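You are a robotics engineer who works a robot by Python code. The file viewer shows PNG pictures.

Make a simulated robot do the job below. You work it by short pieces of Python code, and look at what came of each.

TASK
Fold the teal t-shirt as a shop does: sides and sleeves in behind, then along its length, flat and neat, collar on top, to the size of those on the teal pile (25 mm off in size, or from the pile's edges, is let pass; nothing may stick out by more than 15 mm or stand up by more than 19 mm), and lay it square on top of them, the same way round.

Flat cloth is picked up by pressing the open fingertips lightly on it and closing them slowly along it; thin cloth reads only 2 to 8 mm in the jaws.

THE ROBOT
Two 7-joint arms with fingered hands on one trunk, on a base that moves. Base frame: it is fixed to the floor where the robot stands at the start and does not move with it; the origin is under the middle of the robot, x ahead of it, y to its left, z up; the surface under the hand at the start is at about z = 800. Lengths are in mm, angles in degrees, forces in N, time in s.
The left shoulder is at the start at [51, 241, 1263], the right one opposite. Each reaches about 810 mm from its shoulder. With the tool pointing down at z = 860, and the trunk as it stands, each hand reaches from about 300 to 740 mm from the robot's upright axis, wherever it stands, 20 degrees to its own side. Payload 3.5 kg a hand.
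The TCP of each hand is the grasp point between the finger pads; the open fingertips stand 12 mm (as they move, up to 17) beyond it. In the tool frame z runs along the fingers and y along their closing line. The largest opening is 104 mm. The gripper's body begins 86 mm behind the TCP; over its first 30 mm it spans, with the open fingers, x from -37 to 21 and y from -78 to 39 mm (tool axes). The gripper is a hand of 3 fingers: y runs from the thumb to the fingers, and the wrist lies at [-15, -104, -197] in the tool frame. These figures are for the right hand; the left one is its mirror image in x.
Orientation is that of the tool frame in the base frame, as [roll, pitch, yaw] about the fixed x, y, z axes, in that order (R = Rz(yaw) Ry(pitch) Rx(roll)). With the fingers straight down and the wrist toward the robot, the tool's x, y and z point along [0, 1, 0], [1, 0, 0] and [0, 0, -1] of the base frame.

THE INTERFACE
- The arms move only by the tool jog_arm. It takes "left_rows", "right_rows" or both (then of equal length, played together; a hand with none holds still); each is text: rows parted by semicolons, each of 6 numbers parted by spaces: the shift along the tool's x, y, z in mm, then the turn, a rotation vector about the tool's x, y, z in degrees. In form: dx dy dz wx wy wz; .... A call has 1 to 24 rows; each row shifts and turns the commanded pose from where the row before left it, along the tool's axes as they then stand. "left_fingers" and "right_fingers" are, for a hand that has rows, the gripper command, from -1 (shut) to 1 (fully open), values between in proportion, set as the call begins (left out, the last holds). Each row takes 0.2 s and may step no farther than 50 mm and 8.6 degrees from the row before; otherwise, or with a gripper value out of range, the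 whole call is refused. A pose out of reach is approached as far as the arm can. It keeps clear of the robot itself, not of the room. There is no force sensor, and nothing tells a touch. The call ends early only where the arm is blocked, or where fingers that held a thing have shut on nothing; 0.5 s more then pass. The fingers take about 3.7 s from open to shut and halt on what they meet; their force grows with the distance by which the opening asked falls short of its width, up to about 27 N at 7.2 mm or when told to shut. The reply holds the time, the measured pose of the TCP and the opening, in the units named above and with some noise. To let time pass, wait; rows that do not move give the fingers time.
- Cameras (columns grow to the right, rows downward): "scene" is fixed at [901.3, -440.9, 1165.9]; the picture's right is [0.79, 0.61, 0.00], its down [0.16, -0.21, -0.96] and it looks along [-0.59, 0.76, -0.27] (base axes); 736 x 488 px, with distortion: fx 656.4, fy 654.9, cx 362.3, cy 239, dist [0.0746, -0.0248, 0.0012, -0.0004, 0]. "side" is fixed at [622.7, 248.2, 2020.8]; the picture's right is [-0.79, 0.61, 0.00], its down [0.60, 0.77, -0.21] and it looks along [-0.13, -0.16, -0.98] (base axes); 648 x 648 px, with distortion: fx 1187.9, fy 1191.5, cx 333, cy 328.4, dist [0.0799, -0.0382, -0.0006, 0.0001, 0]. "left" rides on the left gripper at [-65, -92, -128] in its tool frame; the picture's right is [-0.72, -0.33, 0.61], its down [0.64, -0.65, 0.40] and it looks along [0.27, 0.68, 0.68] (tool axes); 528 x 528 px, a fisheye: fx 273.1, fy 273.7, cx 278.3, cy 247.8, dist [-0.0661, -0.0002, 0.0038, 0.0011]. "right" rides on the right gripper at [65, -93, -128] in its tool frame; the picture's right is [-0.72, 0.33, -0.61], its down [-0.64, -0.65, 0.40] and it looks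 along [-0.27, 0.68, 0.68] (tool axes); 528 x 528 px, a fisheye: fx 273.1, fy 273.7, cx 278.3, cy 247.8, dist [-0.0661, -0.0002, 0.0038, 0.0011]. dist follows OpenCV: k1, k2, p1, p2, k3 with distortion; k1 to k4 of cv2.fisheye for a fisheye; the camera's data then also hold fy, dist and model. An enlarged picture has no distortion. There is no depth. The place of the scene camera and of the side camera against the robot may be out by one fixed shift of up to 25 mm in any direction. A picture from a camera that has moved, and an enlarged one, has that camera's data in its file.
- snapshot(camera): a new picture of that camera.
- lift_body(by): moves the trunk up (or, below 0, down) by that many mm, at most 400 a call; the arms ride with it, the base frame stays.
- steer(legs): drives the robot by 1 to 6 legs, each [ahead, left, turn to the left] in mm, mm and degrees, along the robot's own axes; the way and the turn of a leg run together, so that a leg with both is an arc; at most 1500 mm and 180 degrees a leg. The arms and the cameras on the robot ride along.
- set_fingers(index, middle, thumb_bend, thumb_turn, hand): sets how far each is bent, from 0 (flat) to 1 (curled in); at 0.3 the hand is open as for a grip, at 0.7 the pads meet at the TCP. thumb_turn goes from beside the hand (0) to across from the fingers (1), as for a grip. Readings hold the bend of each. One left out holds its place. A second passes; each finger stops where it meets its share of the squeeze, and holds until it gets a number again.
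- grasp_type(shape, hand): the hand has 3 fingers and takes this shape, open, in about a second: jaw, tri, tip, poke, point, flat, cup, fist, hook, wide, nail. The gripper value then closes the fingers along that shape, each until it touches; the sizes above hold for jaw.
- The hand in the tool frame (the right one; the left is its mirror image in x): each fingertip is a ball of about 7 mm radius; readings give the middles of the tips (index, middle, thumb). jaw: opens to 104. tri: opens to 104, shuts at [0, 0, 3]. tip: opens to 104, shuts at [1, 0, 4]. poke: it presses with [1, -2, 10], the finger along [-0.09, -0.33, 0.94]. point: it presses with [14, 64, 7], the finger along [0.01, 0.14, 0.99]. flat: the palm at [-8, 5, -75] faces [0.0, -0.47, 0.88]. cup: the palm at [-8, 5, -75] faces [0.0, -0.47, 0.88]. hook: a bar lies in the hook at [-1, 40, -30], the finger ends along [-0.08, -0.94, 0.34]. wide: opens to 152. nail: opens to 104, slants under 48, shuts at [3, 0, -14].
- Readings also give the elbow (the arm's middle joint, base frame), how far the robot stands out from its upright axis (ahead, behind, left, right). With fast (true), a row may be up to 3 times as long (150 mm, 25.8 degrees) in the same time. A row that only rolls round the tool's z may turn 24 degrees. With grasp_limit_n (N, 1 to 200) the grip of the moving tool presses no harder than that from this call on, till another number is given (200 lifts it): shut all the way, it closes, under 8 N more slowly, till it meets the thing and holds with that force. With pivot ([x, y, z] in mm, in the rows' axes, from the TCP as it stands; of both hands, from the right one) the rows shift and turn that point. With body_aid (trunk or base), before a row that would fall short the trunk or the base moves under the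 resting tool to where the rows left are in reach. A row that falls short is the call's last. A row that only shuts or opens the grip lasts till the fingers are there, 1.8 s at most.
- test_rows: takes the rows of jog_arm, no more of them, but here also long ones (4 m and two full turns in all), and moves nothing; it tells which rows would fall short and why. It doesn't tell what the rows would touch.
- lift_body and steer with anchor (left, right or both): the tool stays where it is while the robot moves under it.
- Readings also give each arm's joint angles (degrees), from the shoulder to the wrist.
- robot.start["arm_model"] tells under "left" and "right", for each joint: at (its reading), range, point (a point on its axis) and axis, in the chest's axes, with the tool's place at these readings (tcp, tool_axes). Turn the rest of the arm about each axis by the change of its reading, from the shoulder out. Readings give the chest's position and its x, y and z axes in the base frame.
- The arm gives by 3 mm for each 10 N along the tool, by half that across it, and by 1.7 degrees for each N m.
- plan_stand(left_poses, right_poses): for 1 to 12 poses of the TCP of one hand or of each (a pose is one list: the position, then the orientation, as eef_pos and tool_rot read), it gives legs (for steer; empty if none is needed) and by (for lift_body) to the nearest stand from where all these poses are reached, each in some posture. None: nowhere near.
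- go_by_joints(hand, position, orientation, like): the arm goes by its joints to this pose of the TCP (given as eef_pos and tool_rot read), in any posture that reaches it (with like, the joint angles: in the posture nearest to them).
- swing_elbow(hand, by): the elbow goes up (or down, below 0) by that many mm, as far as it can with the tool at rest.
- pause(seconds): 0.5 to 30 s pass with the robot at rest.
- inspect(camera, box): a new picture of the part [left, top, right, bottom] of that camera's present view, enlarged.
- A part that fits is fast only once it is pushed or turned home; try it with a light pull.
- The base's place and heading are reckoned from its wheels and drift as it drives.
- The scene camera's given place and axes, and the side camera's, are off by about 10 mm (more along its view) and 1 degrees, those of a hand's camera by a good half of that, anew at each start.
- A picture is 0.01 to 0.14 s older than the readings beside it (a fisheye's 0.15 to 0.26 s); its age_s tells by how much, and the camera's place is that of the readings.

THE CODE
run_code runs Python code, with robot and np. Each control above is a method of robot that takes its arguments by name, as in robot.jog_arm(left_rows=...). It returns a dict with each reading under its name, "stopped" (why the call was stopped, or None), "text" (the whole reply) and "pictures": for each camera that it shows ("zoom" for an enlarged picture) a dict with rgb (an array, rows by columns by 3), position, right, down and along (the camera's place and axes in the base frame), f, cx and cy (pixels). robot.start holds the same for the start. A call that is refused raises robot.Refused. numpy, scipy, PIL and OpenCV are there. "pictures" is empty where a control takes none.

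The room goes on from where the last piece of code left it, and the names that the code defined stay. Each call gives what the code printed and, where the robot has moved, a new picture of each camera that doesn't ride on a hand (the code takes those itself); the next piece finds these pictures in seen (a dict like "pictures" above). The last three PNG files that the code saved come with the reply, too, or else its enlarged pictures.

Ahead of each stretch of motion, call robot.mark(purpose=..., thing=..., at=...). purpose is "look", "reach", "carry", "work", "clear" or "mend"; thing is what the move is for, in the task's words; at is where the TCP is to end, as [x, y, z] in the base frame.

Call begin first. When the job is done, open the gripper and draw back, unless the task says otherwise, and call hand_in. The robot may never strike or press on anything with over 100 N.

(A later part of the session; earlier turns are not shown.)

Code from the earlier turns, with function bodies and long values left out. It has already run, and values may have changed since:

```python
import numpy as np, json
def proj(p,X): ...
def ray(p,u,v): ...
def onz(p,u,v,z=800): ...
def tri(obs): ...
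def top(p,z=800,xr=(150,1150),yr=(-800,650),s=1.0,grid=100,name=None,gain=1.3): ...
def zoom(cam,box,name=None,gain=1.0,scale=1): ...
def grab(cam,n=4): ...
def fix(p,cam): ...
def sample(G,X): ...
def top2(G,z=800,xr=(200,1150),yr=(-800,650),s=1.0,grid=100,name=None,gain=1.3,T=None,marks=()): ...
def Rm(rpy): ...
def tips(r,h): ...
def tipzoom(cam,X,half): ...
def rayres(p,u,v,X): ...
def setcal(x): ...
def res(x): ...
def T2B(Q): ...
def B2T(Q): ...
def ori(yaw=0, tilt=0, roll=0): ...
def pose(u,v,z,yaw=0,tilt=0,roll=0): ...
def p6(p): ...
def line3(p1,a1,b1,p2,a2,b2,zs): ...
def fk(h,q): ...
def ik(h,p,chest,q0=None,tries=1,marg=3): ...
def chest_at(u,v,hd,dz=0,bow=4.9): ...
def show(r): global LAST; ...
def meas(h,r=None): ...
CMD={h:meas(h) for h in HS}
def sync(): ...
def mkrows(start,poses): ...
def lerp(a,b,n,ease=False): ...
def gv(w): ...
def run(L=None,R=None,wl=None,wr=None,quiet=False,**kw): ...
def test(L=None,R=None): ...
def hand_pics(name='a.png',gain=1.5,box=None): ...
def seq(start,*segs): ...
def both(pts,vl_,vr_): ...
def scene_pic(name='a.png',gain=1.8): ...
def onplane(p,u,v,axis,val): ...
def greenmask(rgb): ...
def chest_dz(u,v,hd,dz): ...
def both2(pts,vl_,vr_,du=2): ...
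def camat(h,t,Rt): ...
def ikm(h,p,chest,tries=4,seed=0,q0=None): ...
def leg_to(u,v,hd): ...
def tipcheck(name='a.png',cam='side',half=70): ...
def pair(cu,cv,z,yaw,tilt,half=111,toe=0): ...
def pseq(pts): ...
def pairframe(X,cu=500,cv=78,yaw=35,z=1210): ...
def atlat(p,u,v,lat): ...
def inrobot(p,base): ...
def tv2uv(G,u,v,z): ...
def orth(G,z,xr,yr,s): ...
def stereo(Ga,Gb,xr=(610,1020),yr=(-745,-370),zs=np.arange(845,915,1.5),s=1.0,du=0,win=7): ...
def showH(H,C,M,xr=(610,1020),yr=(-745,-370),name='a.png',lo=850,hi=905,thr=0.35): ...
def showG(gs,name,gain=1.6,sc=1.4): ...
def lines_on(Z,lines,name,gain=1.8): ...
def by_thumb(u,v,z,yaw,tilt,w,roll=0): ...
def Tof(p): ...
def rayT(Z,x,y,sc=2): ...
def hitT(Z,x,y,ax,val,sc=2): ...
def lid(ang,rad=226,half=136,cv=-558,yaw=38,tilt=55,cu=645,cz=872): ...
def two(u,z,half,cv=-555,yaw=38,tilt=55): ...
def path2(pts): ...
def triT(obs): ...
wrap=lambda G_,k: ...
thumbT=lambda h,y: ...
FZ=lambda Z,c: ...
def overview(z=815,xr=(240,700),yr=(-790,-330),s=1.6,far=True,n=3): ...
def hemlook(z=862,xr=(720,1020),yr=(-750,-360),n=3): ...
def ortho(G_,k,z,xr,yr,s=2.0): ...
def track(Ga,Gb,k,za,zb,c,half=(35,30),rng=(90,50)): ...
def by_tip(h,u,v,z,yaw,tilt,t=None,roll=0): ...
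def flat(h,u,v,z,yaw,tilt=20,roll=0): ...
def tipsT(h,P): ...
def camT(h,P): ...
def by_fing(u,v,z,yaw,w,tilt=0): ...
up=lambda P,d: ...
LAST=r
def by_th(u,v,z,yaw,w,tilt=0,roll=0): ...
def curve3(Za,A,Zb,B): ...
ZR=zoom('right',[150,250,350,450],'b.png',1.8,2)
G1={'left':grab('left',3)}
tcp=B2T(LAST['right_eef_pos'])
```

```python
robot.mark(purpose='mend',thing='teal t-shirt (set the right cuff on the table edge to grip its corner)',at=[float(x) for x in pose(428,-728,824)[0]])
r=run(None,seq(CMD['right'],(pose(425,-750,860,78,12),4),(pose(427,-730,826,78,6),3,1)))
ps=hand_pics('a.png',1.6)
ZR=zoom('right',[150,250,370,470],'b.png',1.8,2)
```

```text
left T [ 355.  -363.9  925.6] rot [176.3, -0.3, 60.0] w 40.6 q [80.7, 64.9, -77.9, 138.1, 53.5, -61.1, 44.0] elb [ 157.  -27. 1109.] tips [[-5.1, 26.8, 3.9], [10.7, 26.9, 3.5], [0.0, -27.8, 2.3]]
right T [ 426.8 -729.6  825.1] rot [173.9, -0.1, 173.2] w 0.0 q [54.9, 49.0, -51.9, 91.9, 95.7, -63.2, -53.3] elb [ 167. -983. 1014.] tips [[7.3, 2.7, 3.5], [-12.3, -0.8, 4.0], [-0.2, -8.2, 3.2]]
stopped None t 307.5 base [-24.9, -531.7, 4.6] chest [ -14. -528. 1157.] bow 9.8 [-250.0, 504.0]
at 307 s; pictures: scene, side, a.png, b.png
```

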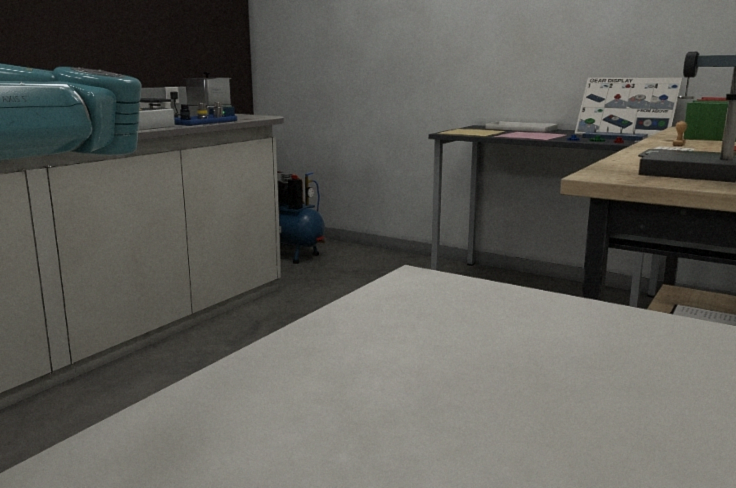

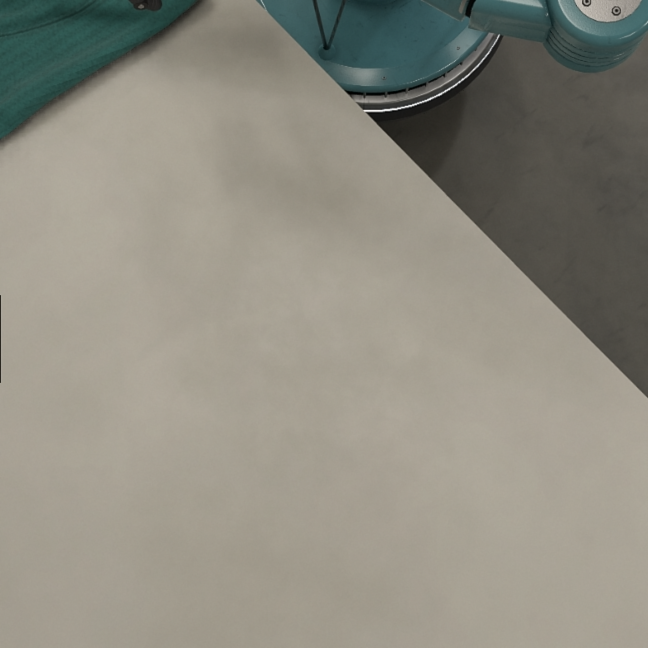

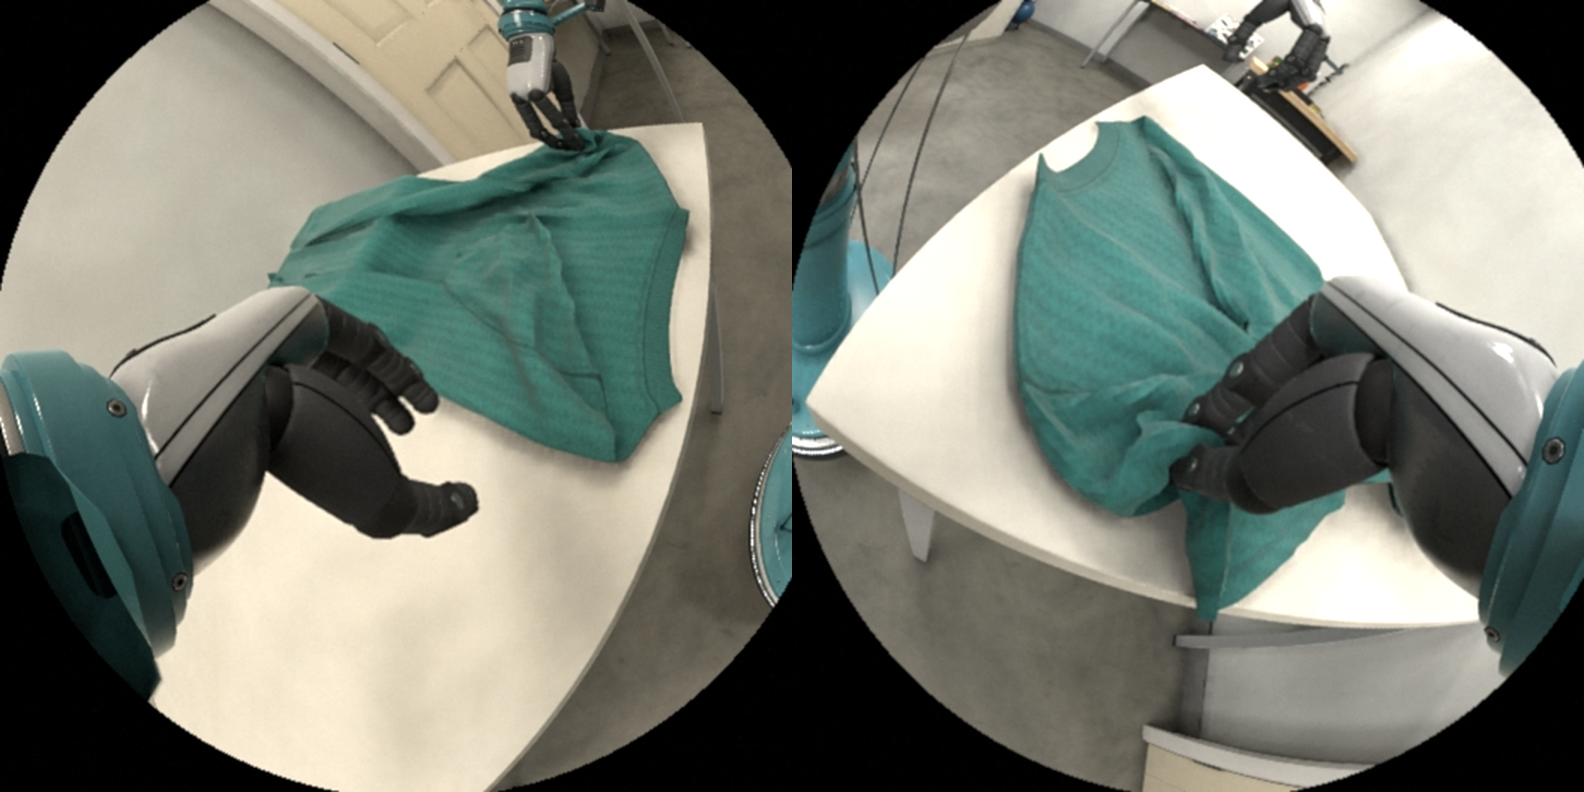

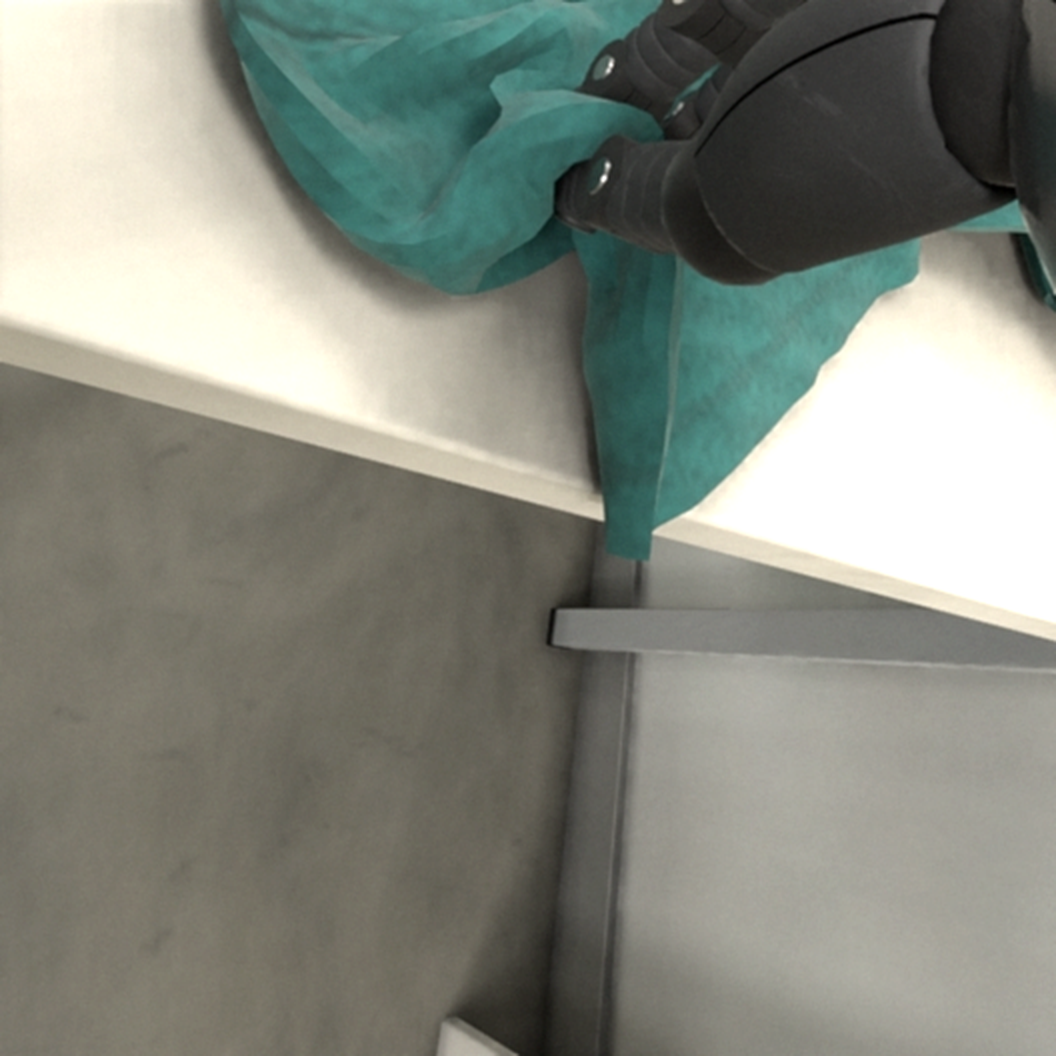

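```python
for x,y,z in [(628,558,806),(700,505,804),(815,380,804),(918,280,806)]: print(hitT(ZR,x,y,2,z))
r=run(None,seq(CMD['right'],(pose(427,-742,823,78,6),2,1)),quiet=True)
r=run(None,seq(CMD['right'],(CMD['right'],1)),wr=26,quiet=True)
robot.mark(purpose='mend',thing='teal t-shirt (right cuff corner)',at=[float(x) for x in pose(470,-790,812)[0]])
r=run(None,seq(CMD['right'],(pose(424,-748,865,78,6),2),(by_th(462,-830,815,86,40,40),6,1)),wr=40)
ps=hand_pics('a.png',1.6)
ZR=zoom('right',[160,180,340,360],'b.png',1.8,2)
```

```text
[ 454. -796.  806.]
[ 473. -784.  804.]
[ 512. -749.  804.]
[ 563. -704.  806.]
left T [ 354.6 -364.1  926.1] rot [176.2, -0.3, 60.0] w 40.6 q [80.7, 64.9, -77.9, 138.1, 53.5, -61.1, 44.0] elb [ 157.  -27. 1109.] tips [[-5.1, 26.8, 3.9], [10.7, 26.9, 3.5], [0.0, -27.8, 2.3]]
right T [ 462.6 -810.1  834.5] rot [140.0, 0.0, -178.8] w 39.6 q [59.1, 35.3, -36.6, 32.3, 125.9, -96.4, -106.1] elb [ 212. -931. 1004.] tips [[6.0, 26.8, 3.5], [-10.6, 27.3, 4.1], [0.0, -28.3, 3.2]]
stopped None t 311.4 base [-24.9, -531.7, 4.6] chest [ -14. -528. 1157.] bow 9.8 [-250.0, 504.0]
at 311 s; pictures: scene, side, a.png, b.png
```

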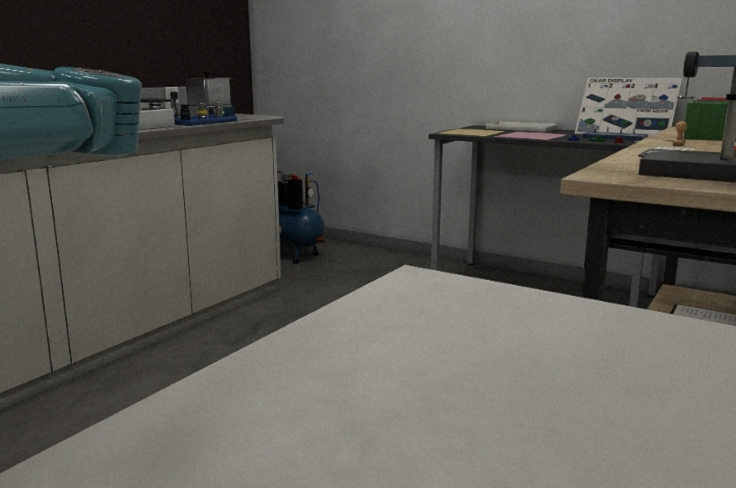

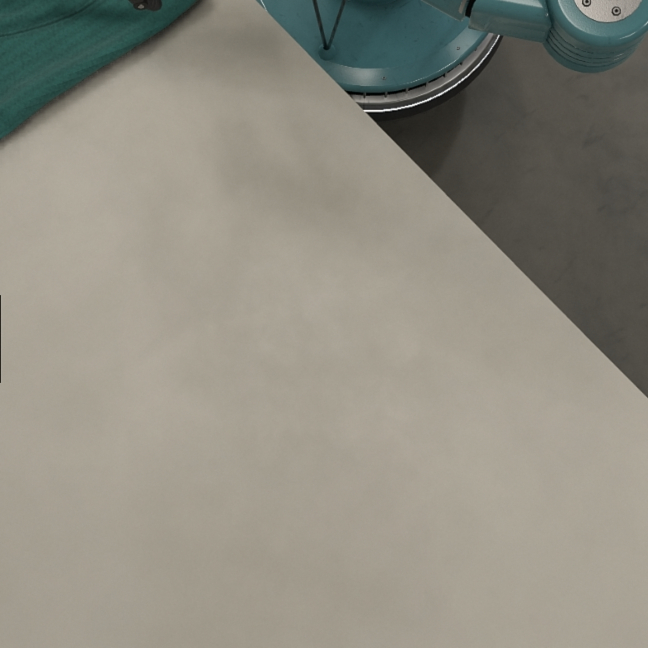

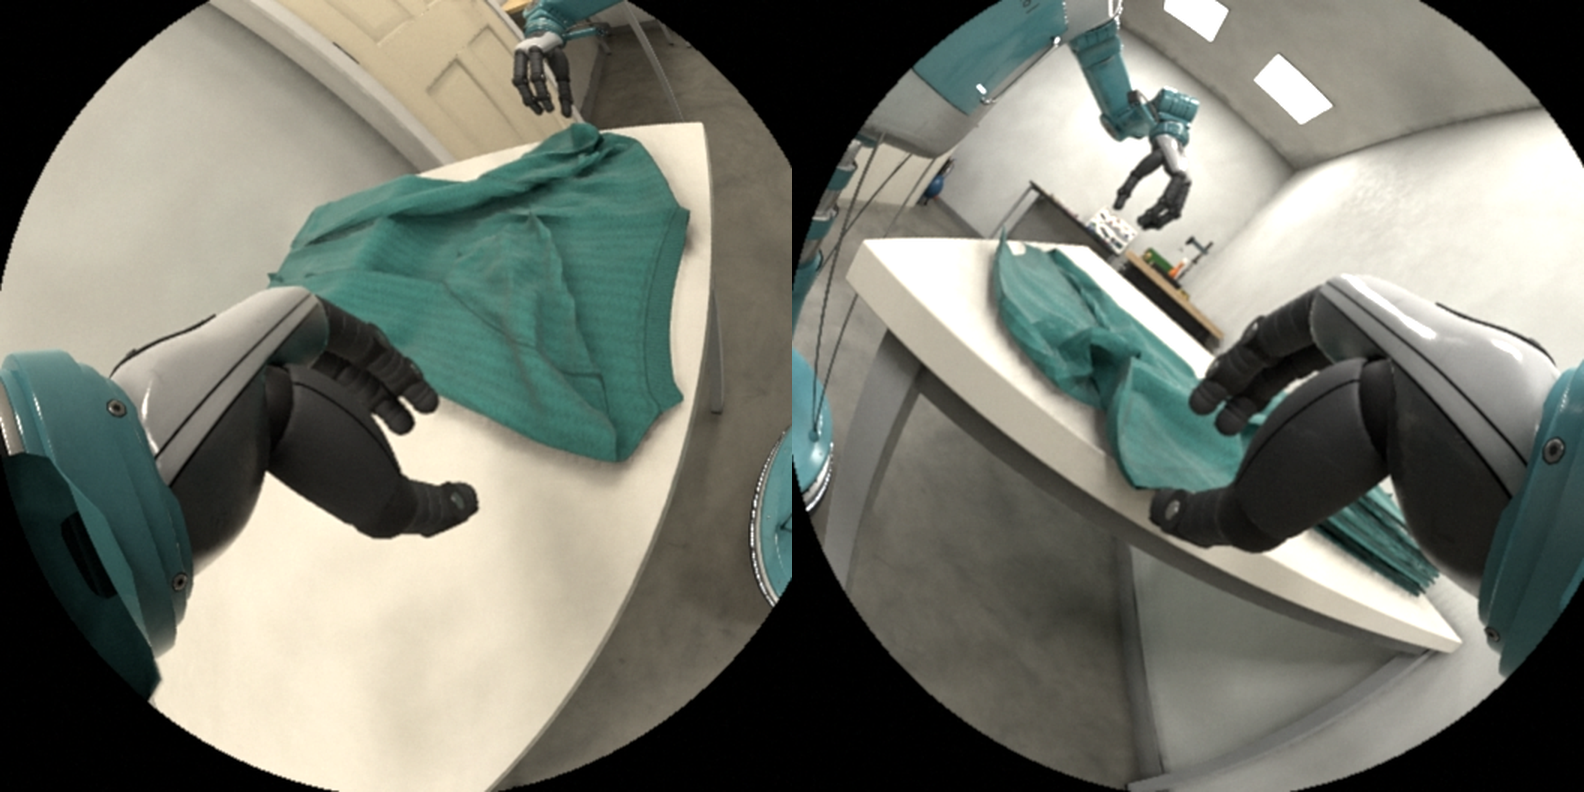

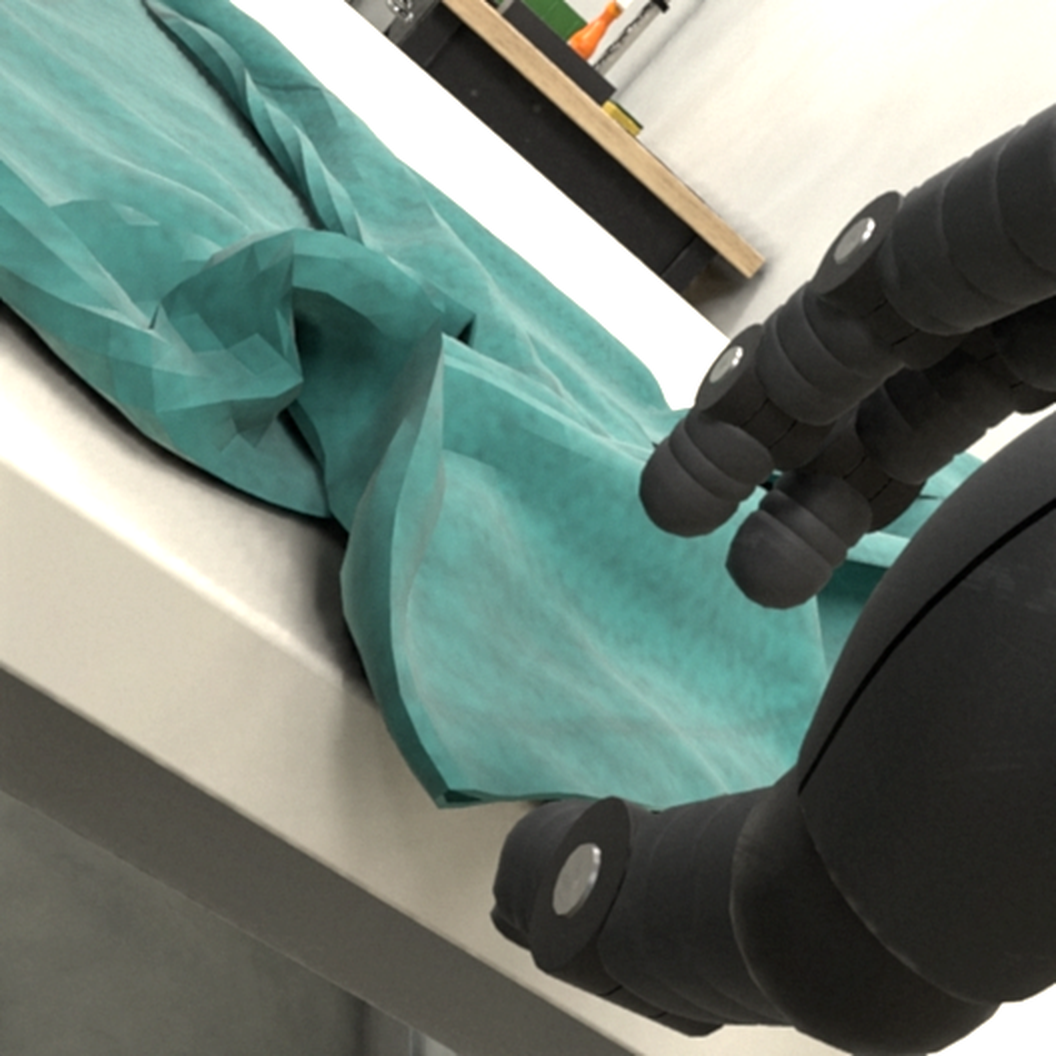

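```python
for x,y,z in [(445,800,802),(445,800,806),(445,800,810),(540,800,803),(650,808,803),(350,670,801.5),(100,520,801.5),(345,560,803)]: print((x,y,z),hitT(ZR,x,y,2,z))
for v in (-795,-805,-812): print(v,hitT(ZR,445,800,1,v))
print(tipsT('right',meas('right')))
```

```text
(445, 800, 802) [ 452. -808.  802.]
(445, 800, 806) [ 448. -817.  806.]
(445, 800, 810) [ 445. -825.  810.]
(540, 800, 803) [ 468. -795.  803.]
(650, 808, 803) [ 492. -774.  803.]
(350, 670, 801.5) [ 437. -792.  802.]
(100, 520, 801.5) [ 401. -798.  802.]
(345, 560, 803) [ 433. -765.  803.]
-795 [ 458. -795.  796.]
-805 [ 453. -805.  800.]
-812 [ 450. -812.  804.]
[[ 458. -787.  849.]
 [ 475. -787.  849.]
 [ 461. -830.  814.]]
at 311 s; pictures: none, as the robot has not moved
```

```python
t0=by_th(453,-820,791,78,40,50); t1=by_th(457,-791,792,78,40,50); t2=by_th(457,-790,803,78,40,50)
R=seq(CMD['right'],(t0,3),(t1,3),(t2,2,1))
test(None,R)
for P in [t1,t2]: print(tipsT('right',P),camT('right',P))
```

```text
every row is in reach
right fingertips at the last pose, as now bent (base frame): [[524.0, -709.0, 843.0], [541.0, -711.0, 843.0], [526.0, -746.0, 802.0]]
[[ 458. -755.  833.]
 [ 475. -758.  833.]
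 [ 457. -791.  791.]] [ 364. -916.  827.]
[[ 458. -754.  844.]
 [ 475. -757.  844.]
 [ 457. -790.  802.]] [ 364. -915.  838.]
at 311 s; pictures: scene, side
```

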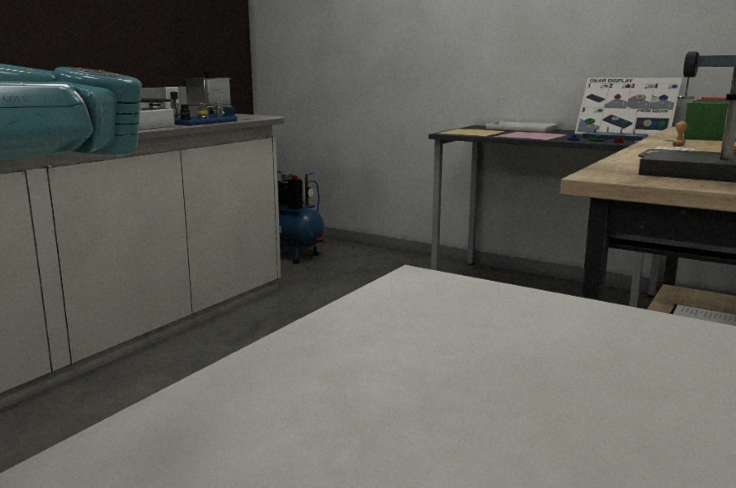

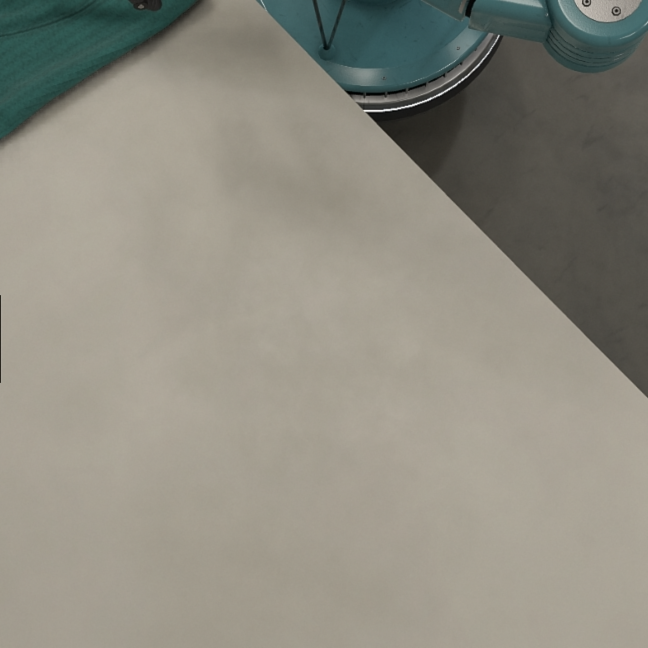

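```python
r=run(None,R)
print(tipsT('right',meas('right')))
ZR=zoom('right',[180,220,340,380],'b.png',1.8,2)
```

```text
left T [ 355.  -364.3  925.9] rot [176.2, -0.3, 60.0] w 40.6 q [80.8, 64.9, -77.9, 138.1, 53.6, -61.1, 44.0] elb [ 157.  -27. 1109.] tips [[-5.1, 26.8, 3.9], [10.7, 26.9, 3.5], [0.0, -27.8, 2.3]]
right T [ 459.7 -775.5  825. ] rot [130.1, -0.1, 173.3] w 41.0 q [46.0, 36.3, -30.6, 46.0, 135.7, -84.9, -104.9] elb [ 171. -937.  964.] tips [[6.0, 26.8, 3.5], [-10.6, 27.3, 4.1], [-0.4, -30.1, 3.5]]
stopped None t 313.5 base [-24.8, -531.7, 4.6] chest [ -14. -528. 1156.] bow 9.8 [-250.0, 504.0]
[[ 458. -755.  843.]
 [ 474. -757.  843.]
 [ 457. -792.  800.]]
at 314 s; pictures: scene, side, b.png
```

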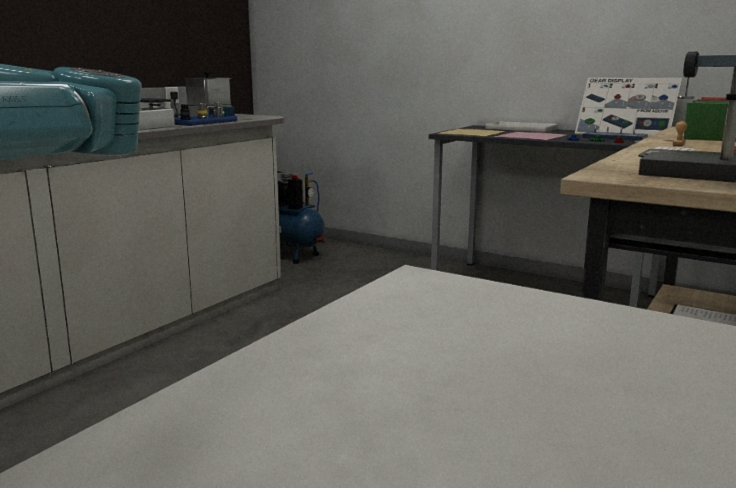

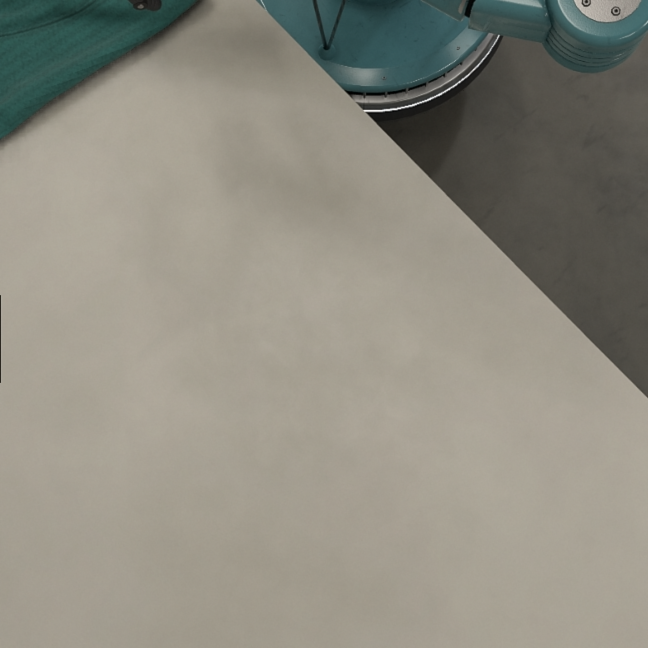

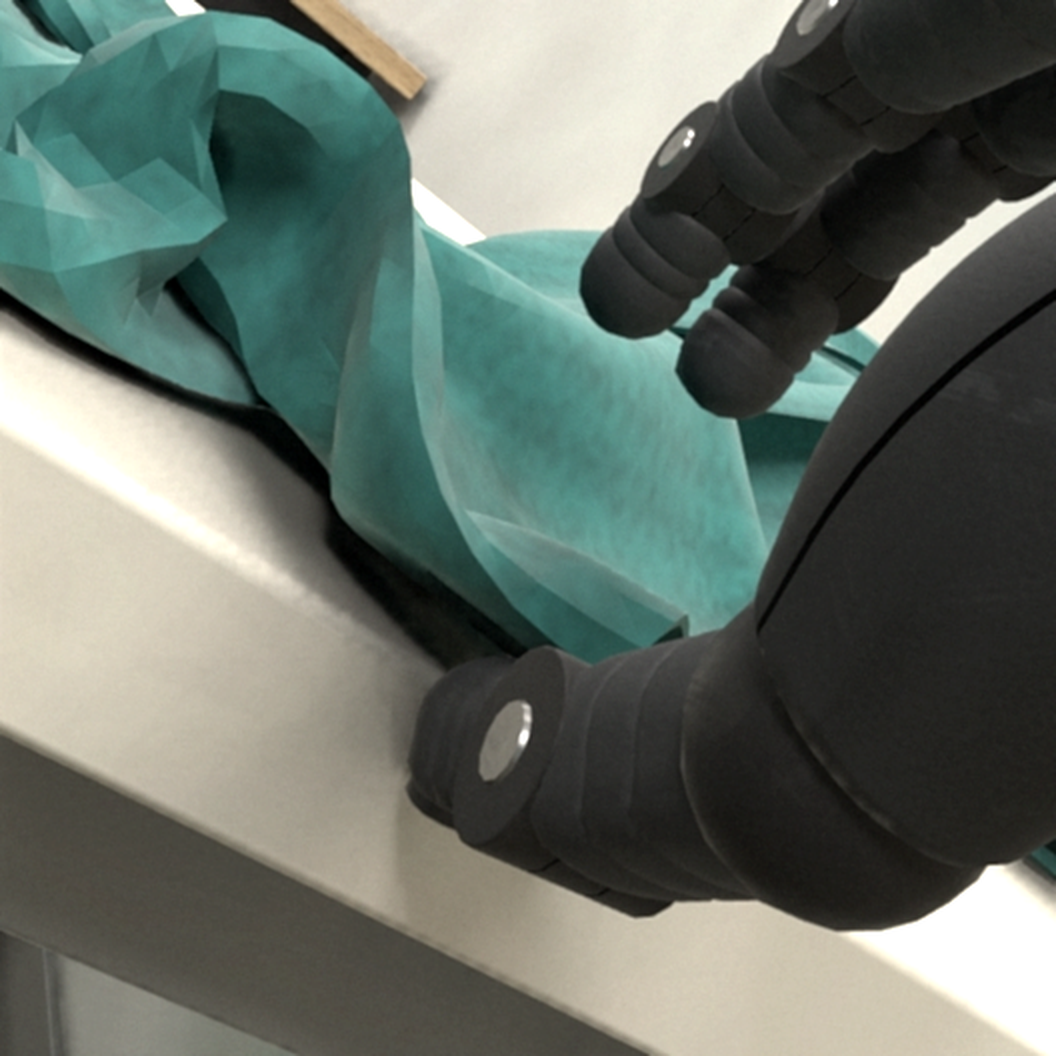

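```python
t3=by_th(460,-791,813,78,33,50); t4=by_th(462,-783,815,78,0,50)
r=run(None,seq(t2,(t3,2),(t4,6),(t4,1)),wr=0,quiet=True); print(r['right_fingertips'],tipsT('right',meas('right')))
r=run(None,seq(t4,(pose(462,-772,880,82,36),4,1)))
ps=hand_pics('a.png',1.6)
ZR=zoom('right',[150,200,370,420],'b.png',1.8,2)
```

```text
[[6.5, -1.2, 2.2], [-11.1, -0.3, 5.1], [0.0, -22.3, 2.4]] [[ 456. -778.  820.]
 [ 474. -779.  818.]
 [ 459. -793.  803.]]
left T [ 354.9 -364.1  925.7] rot [176.2, -0.3, 60.0] w 40.6 q [80.8, 64.8, -77.9, 138.1, 53.5, -61.1, 44.0] elb [ 157.  -27. 1109.] tips [[-5.1, 26.8, 3.9], [10.7, 26.9, 3.5], [0.0, -27.8, 2.3]]
right T [ 461.6 -772.4  879.4] rot [143.9, 0.0, 177.3] w 0.0 q [50.8, 44.1, -34.4, 64.9, 126.3, -78.8, -87.0] elb [ 169. -968.  996.] tips [[5.4, -2.5, 2.3], [-10.7, -1.9, 3.0], [0.2, -16.0, 3.2]]
stopped None t 317.1 base [-24.9, -531.7, 4.6] chest [ -14. -528. 1156.] bow 9.8 [-250.0, 504.0]
at 317 s; pictures: scene, side, a.png, b.png
```

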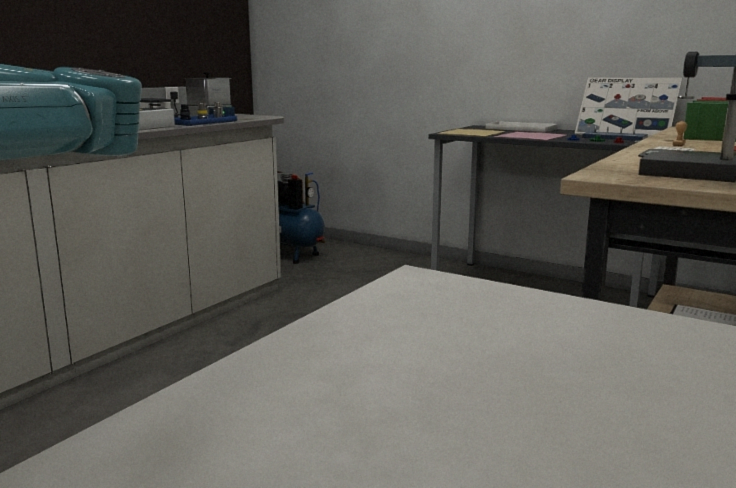

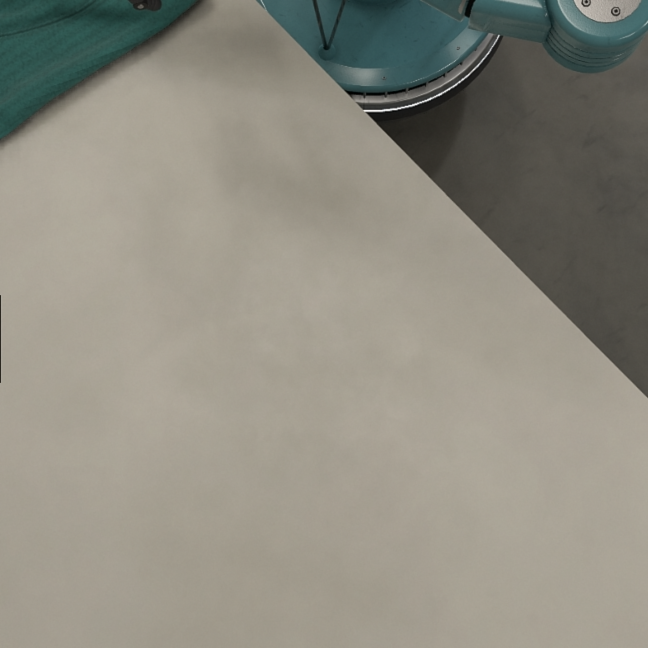

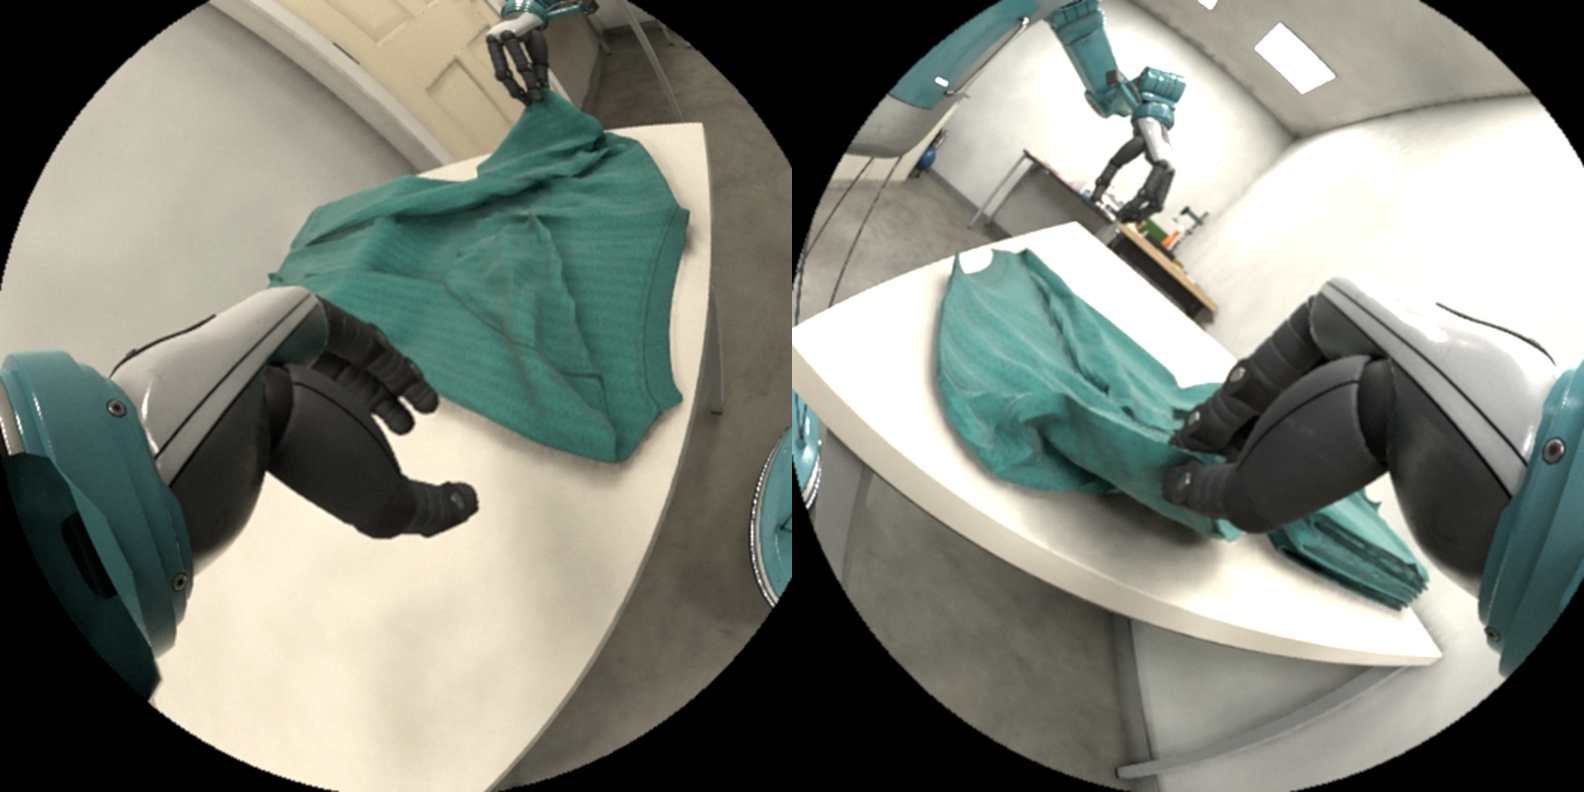

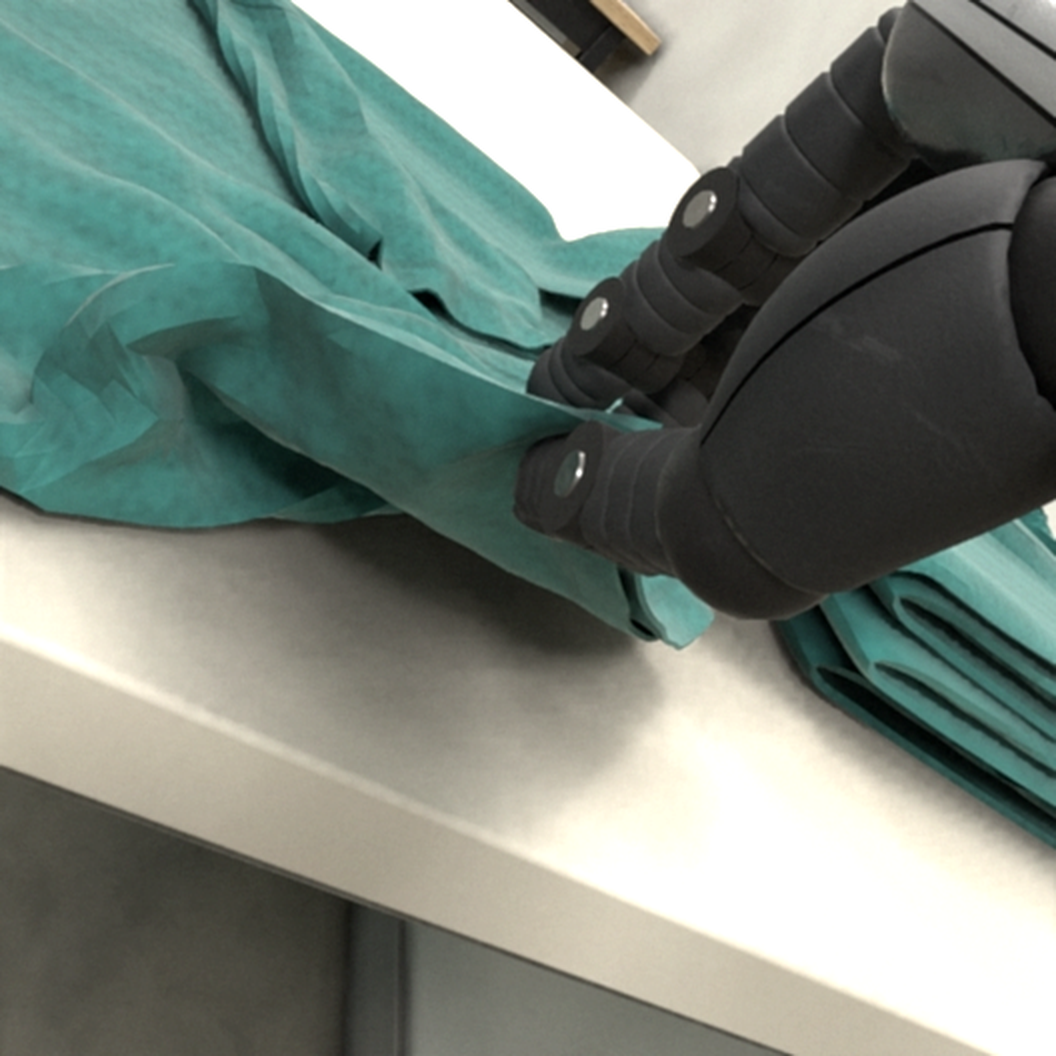

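```python
def arc(ang,rad,cv=-680,cz=806): return cv-rad*np.cos(np.radians(ang)), cz+rad*np.sin(np.radians(ang))
R=seq(CMD['right'],(pose(460,*arc(55,205),84,32),3),(pose(458,*arc(78,212),86,28),2),(pose(458,*arc(102,212),88,22),2),(pose(458,*arc(126,212),90,14),2),(pose(458,*arc(148,213),93,4),2),(pose(458,*arc(163,214),95,-6),2),(pose(458,*arc(172,216),96,-12),2))
print([Tof(p).tolist() for p in R][2::2]); print(camT('right',R[-1]))
test(None,R)
```

```text
[[460.0, -797.6, 973.9], [458.0, -724.1, 1013.4], [458.0, -635.9, 1013.4], [458.0, -555.4, 977.5], [458.0, -499.4, 918.9], [458.0, -475.4, 868.6], [458.0, -466.1, 836.1]]
[ 400. -536.  980.]
every row is in reach
right fingertips at the last pose, as now bent (base frame): [[491.0, -427.0, 834.0], [508.0, -424.0, 832.0], [500.0, -439.0, 836.0]]
at 317 s; pictures: scene, side
```

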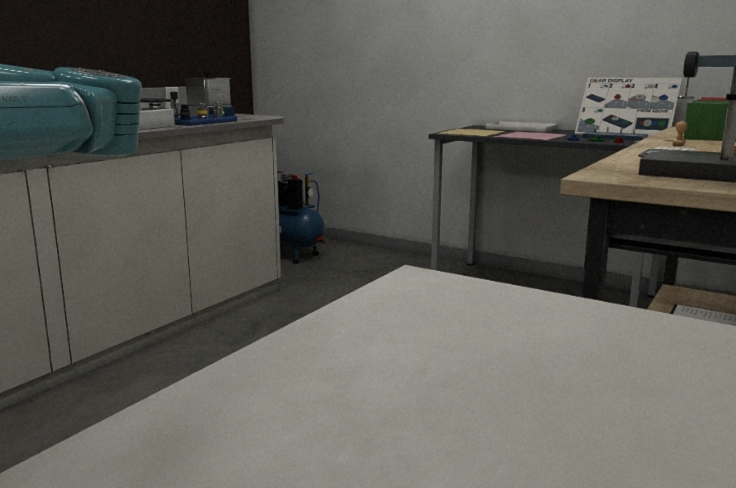

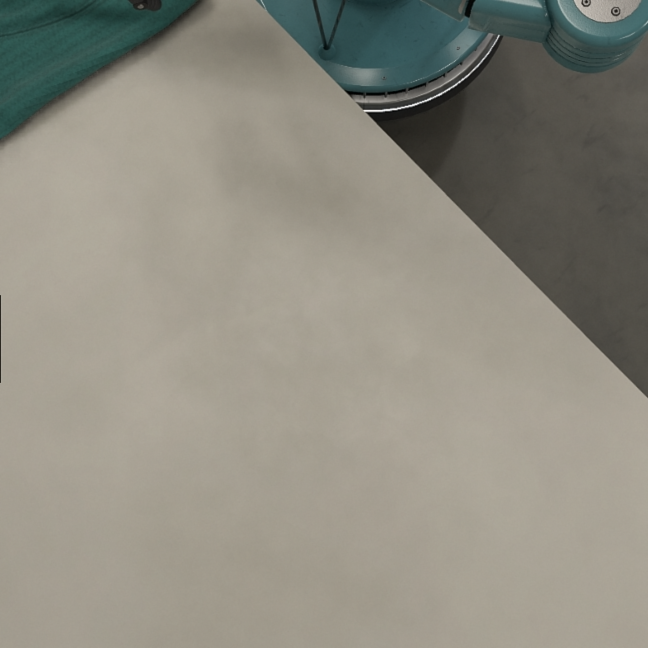

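```python
robot.mark(purpose='mend',thing='teal t-shirt (fold the right side and sleeve in)',at=[float(x) for x in R[-1][0]])
r=run(None,R[:11])
ps=hand_pics('a.png',1.6)
G1={'right':grab('right',3)}
top2(G1['right'],z=810,xr=(260,700),yr=(-790,-380),s=2,grid=50,T=T2B,gain=1.8,name='b.png')
```

```text
left T [ 355.  -364.6  926. ] rot [176.2, -0.3, 60.0] w 40.6 q [80.9, 64.8, -77.8, 138.2, 53.6, -61.2, 44.0] elb [ 158.  -28. 1108.] tips [[-5.1, 26.8, 3.9], [10.7, 26.9, 3.5], [0.0, -27.8, 2.3]]
right T [ 456.6 -499.5  918.8] rot [175.8, -0.3, -171.5] w 0.0 q [79.7, 13.5, -65.0, 72.8, 92.6, -71.3, -43.2] elb [ 289. -816. 1061.] tips [[7.6, -2.0, 3.2], [-10.3, -0.1, 4.0], [-0.7, -13.6, 3.8]]
stopped None t 320.0 base [-24.9, -531.8, 4.6] chest [ -14. -528. 1156.] bow 9.8 [-250.0, 504.0]
at 320 s; pictures: scene, side, a.png, b.png
```

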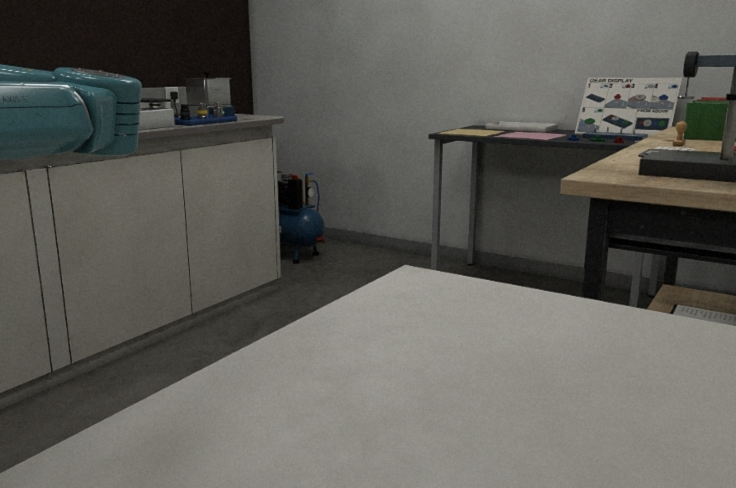

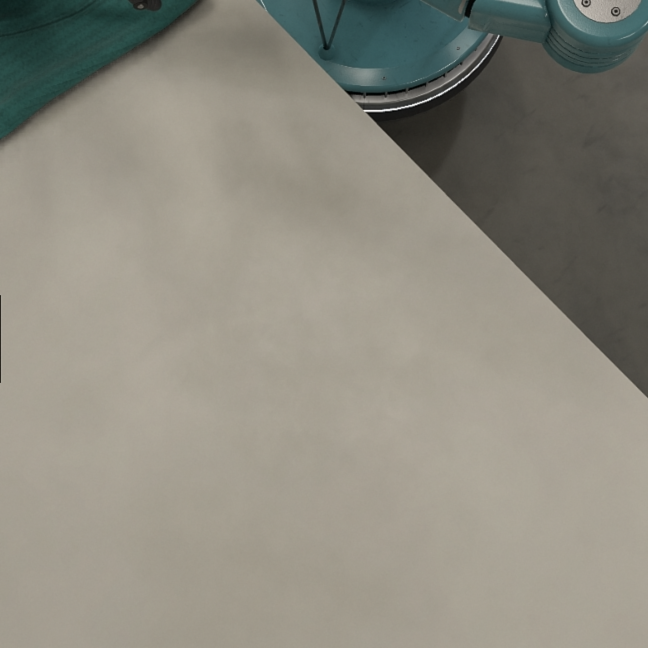

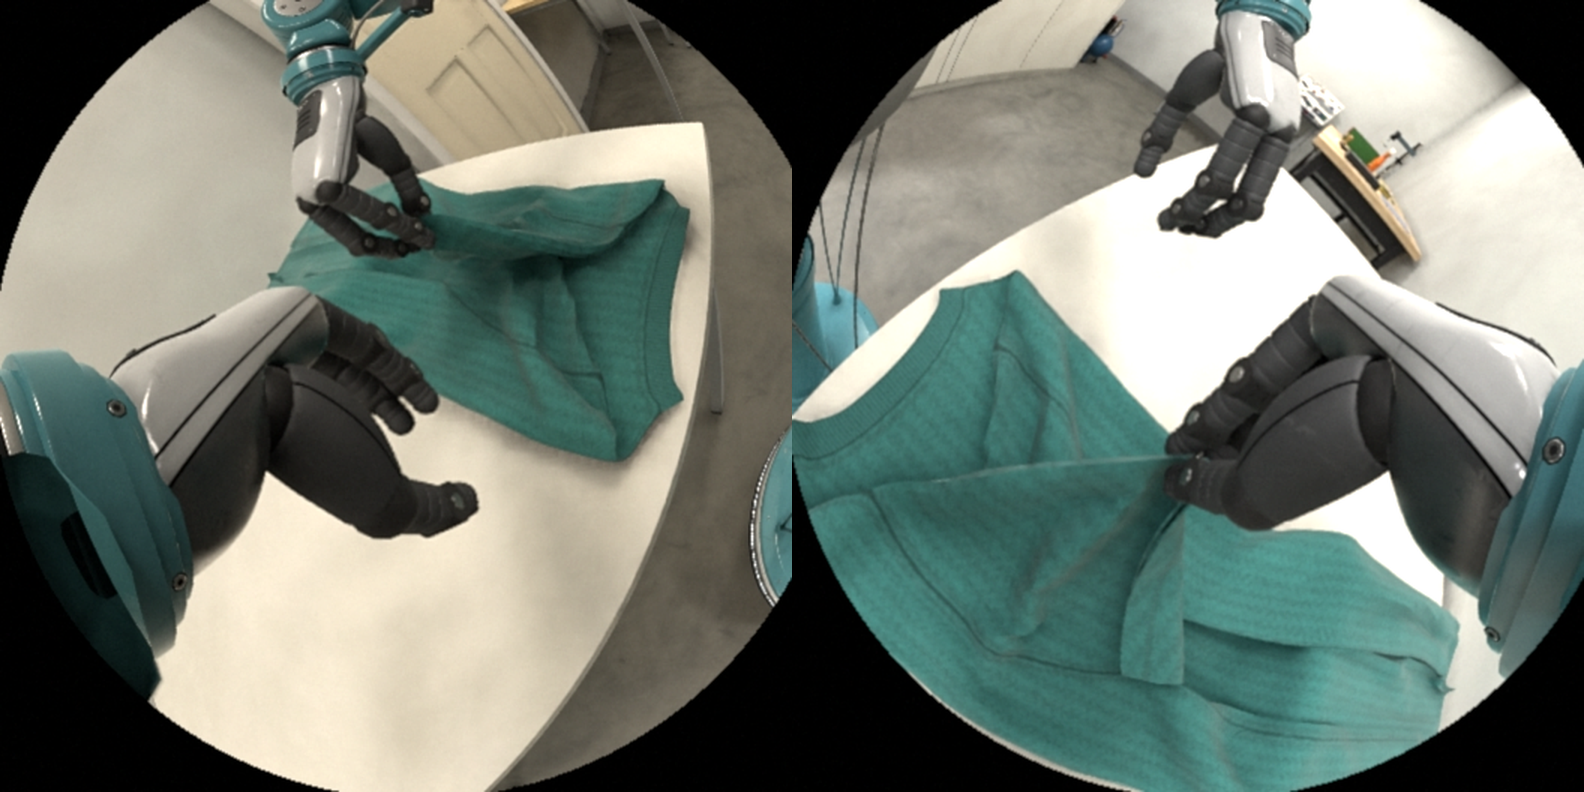

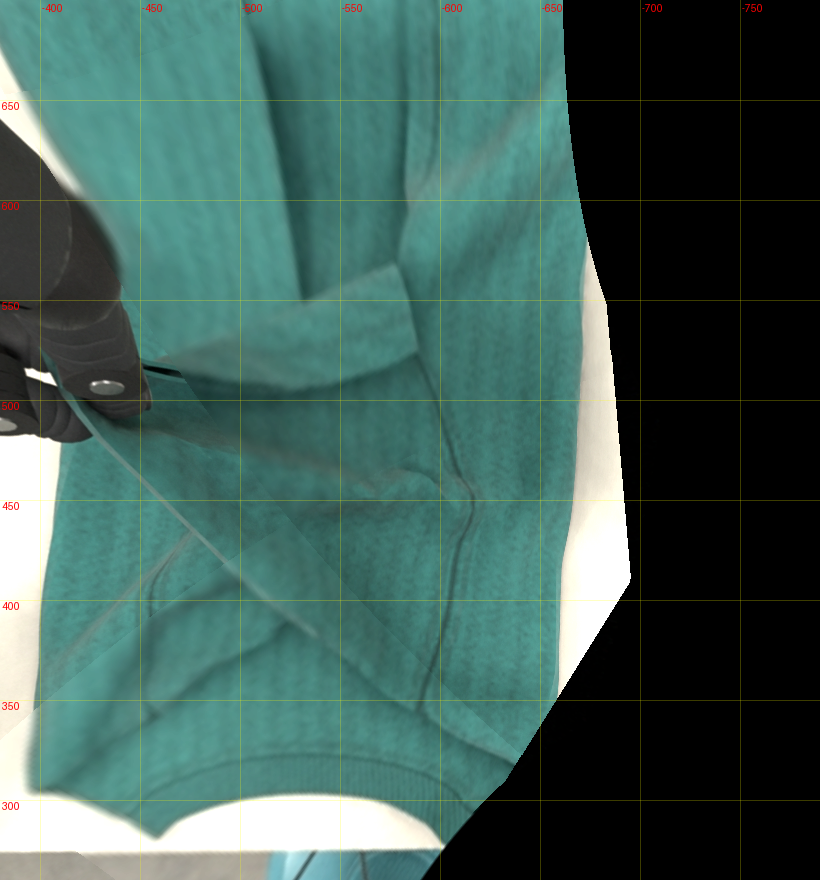

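```python
e=pose(458,-482,832,98,-12)
r=run(None,seq(CMD['right'],(pose(458,-490,870,96,-6),2),(e,3,1)))
ps=hand_pics('a.png',1.6)
G1={'right':grab('right',3)}
top2(G1['right'],z=812,xr=(260,700),yr=(-720,-380),s=2,grid=50,T=T2B,gain=1.8,name='b.png')
```

```text
left T [ 354.9 -364.4  925.9] rot [176.2, -0.3, 60.0] w 40.6 q [80.8, 64.8, -77.9, 138.1, 53.5, -61.1, 44.0] elb [ 157.  -28. 1109.] tips [[-5.1, 26.8, 3.9], [10.7, 26.9, 3.5], [0.0, -27.8, 2.3]]
right T [ 456.  -482.6  831.6] rot [-168.0, -0.3, -167.0] w 0.0 q [80.3, 0.6, -76.2, 56.1, 84.9, -72.8, -48.0] elb [ 291. -746. 1058.] tips [[5.9, -2.4, 2.7], [-11.3, -0.7, 4.4], [-0.5, -13.3, 2.5]]
stopped None t 321.9 base [-24.9, -531.7, 4.6] chest [ -14. -528. 1156.] bow 9.8 [-250.0, 504.0]
at 322 s; pictures: scene, side, a.png, b.png
```

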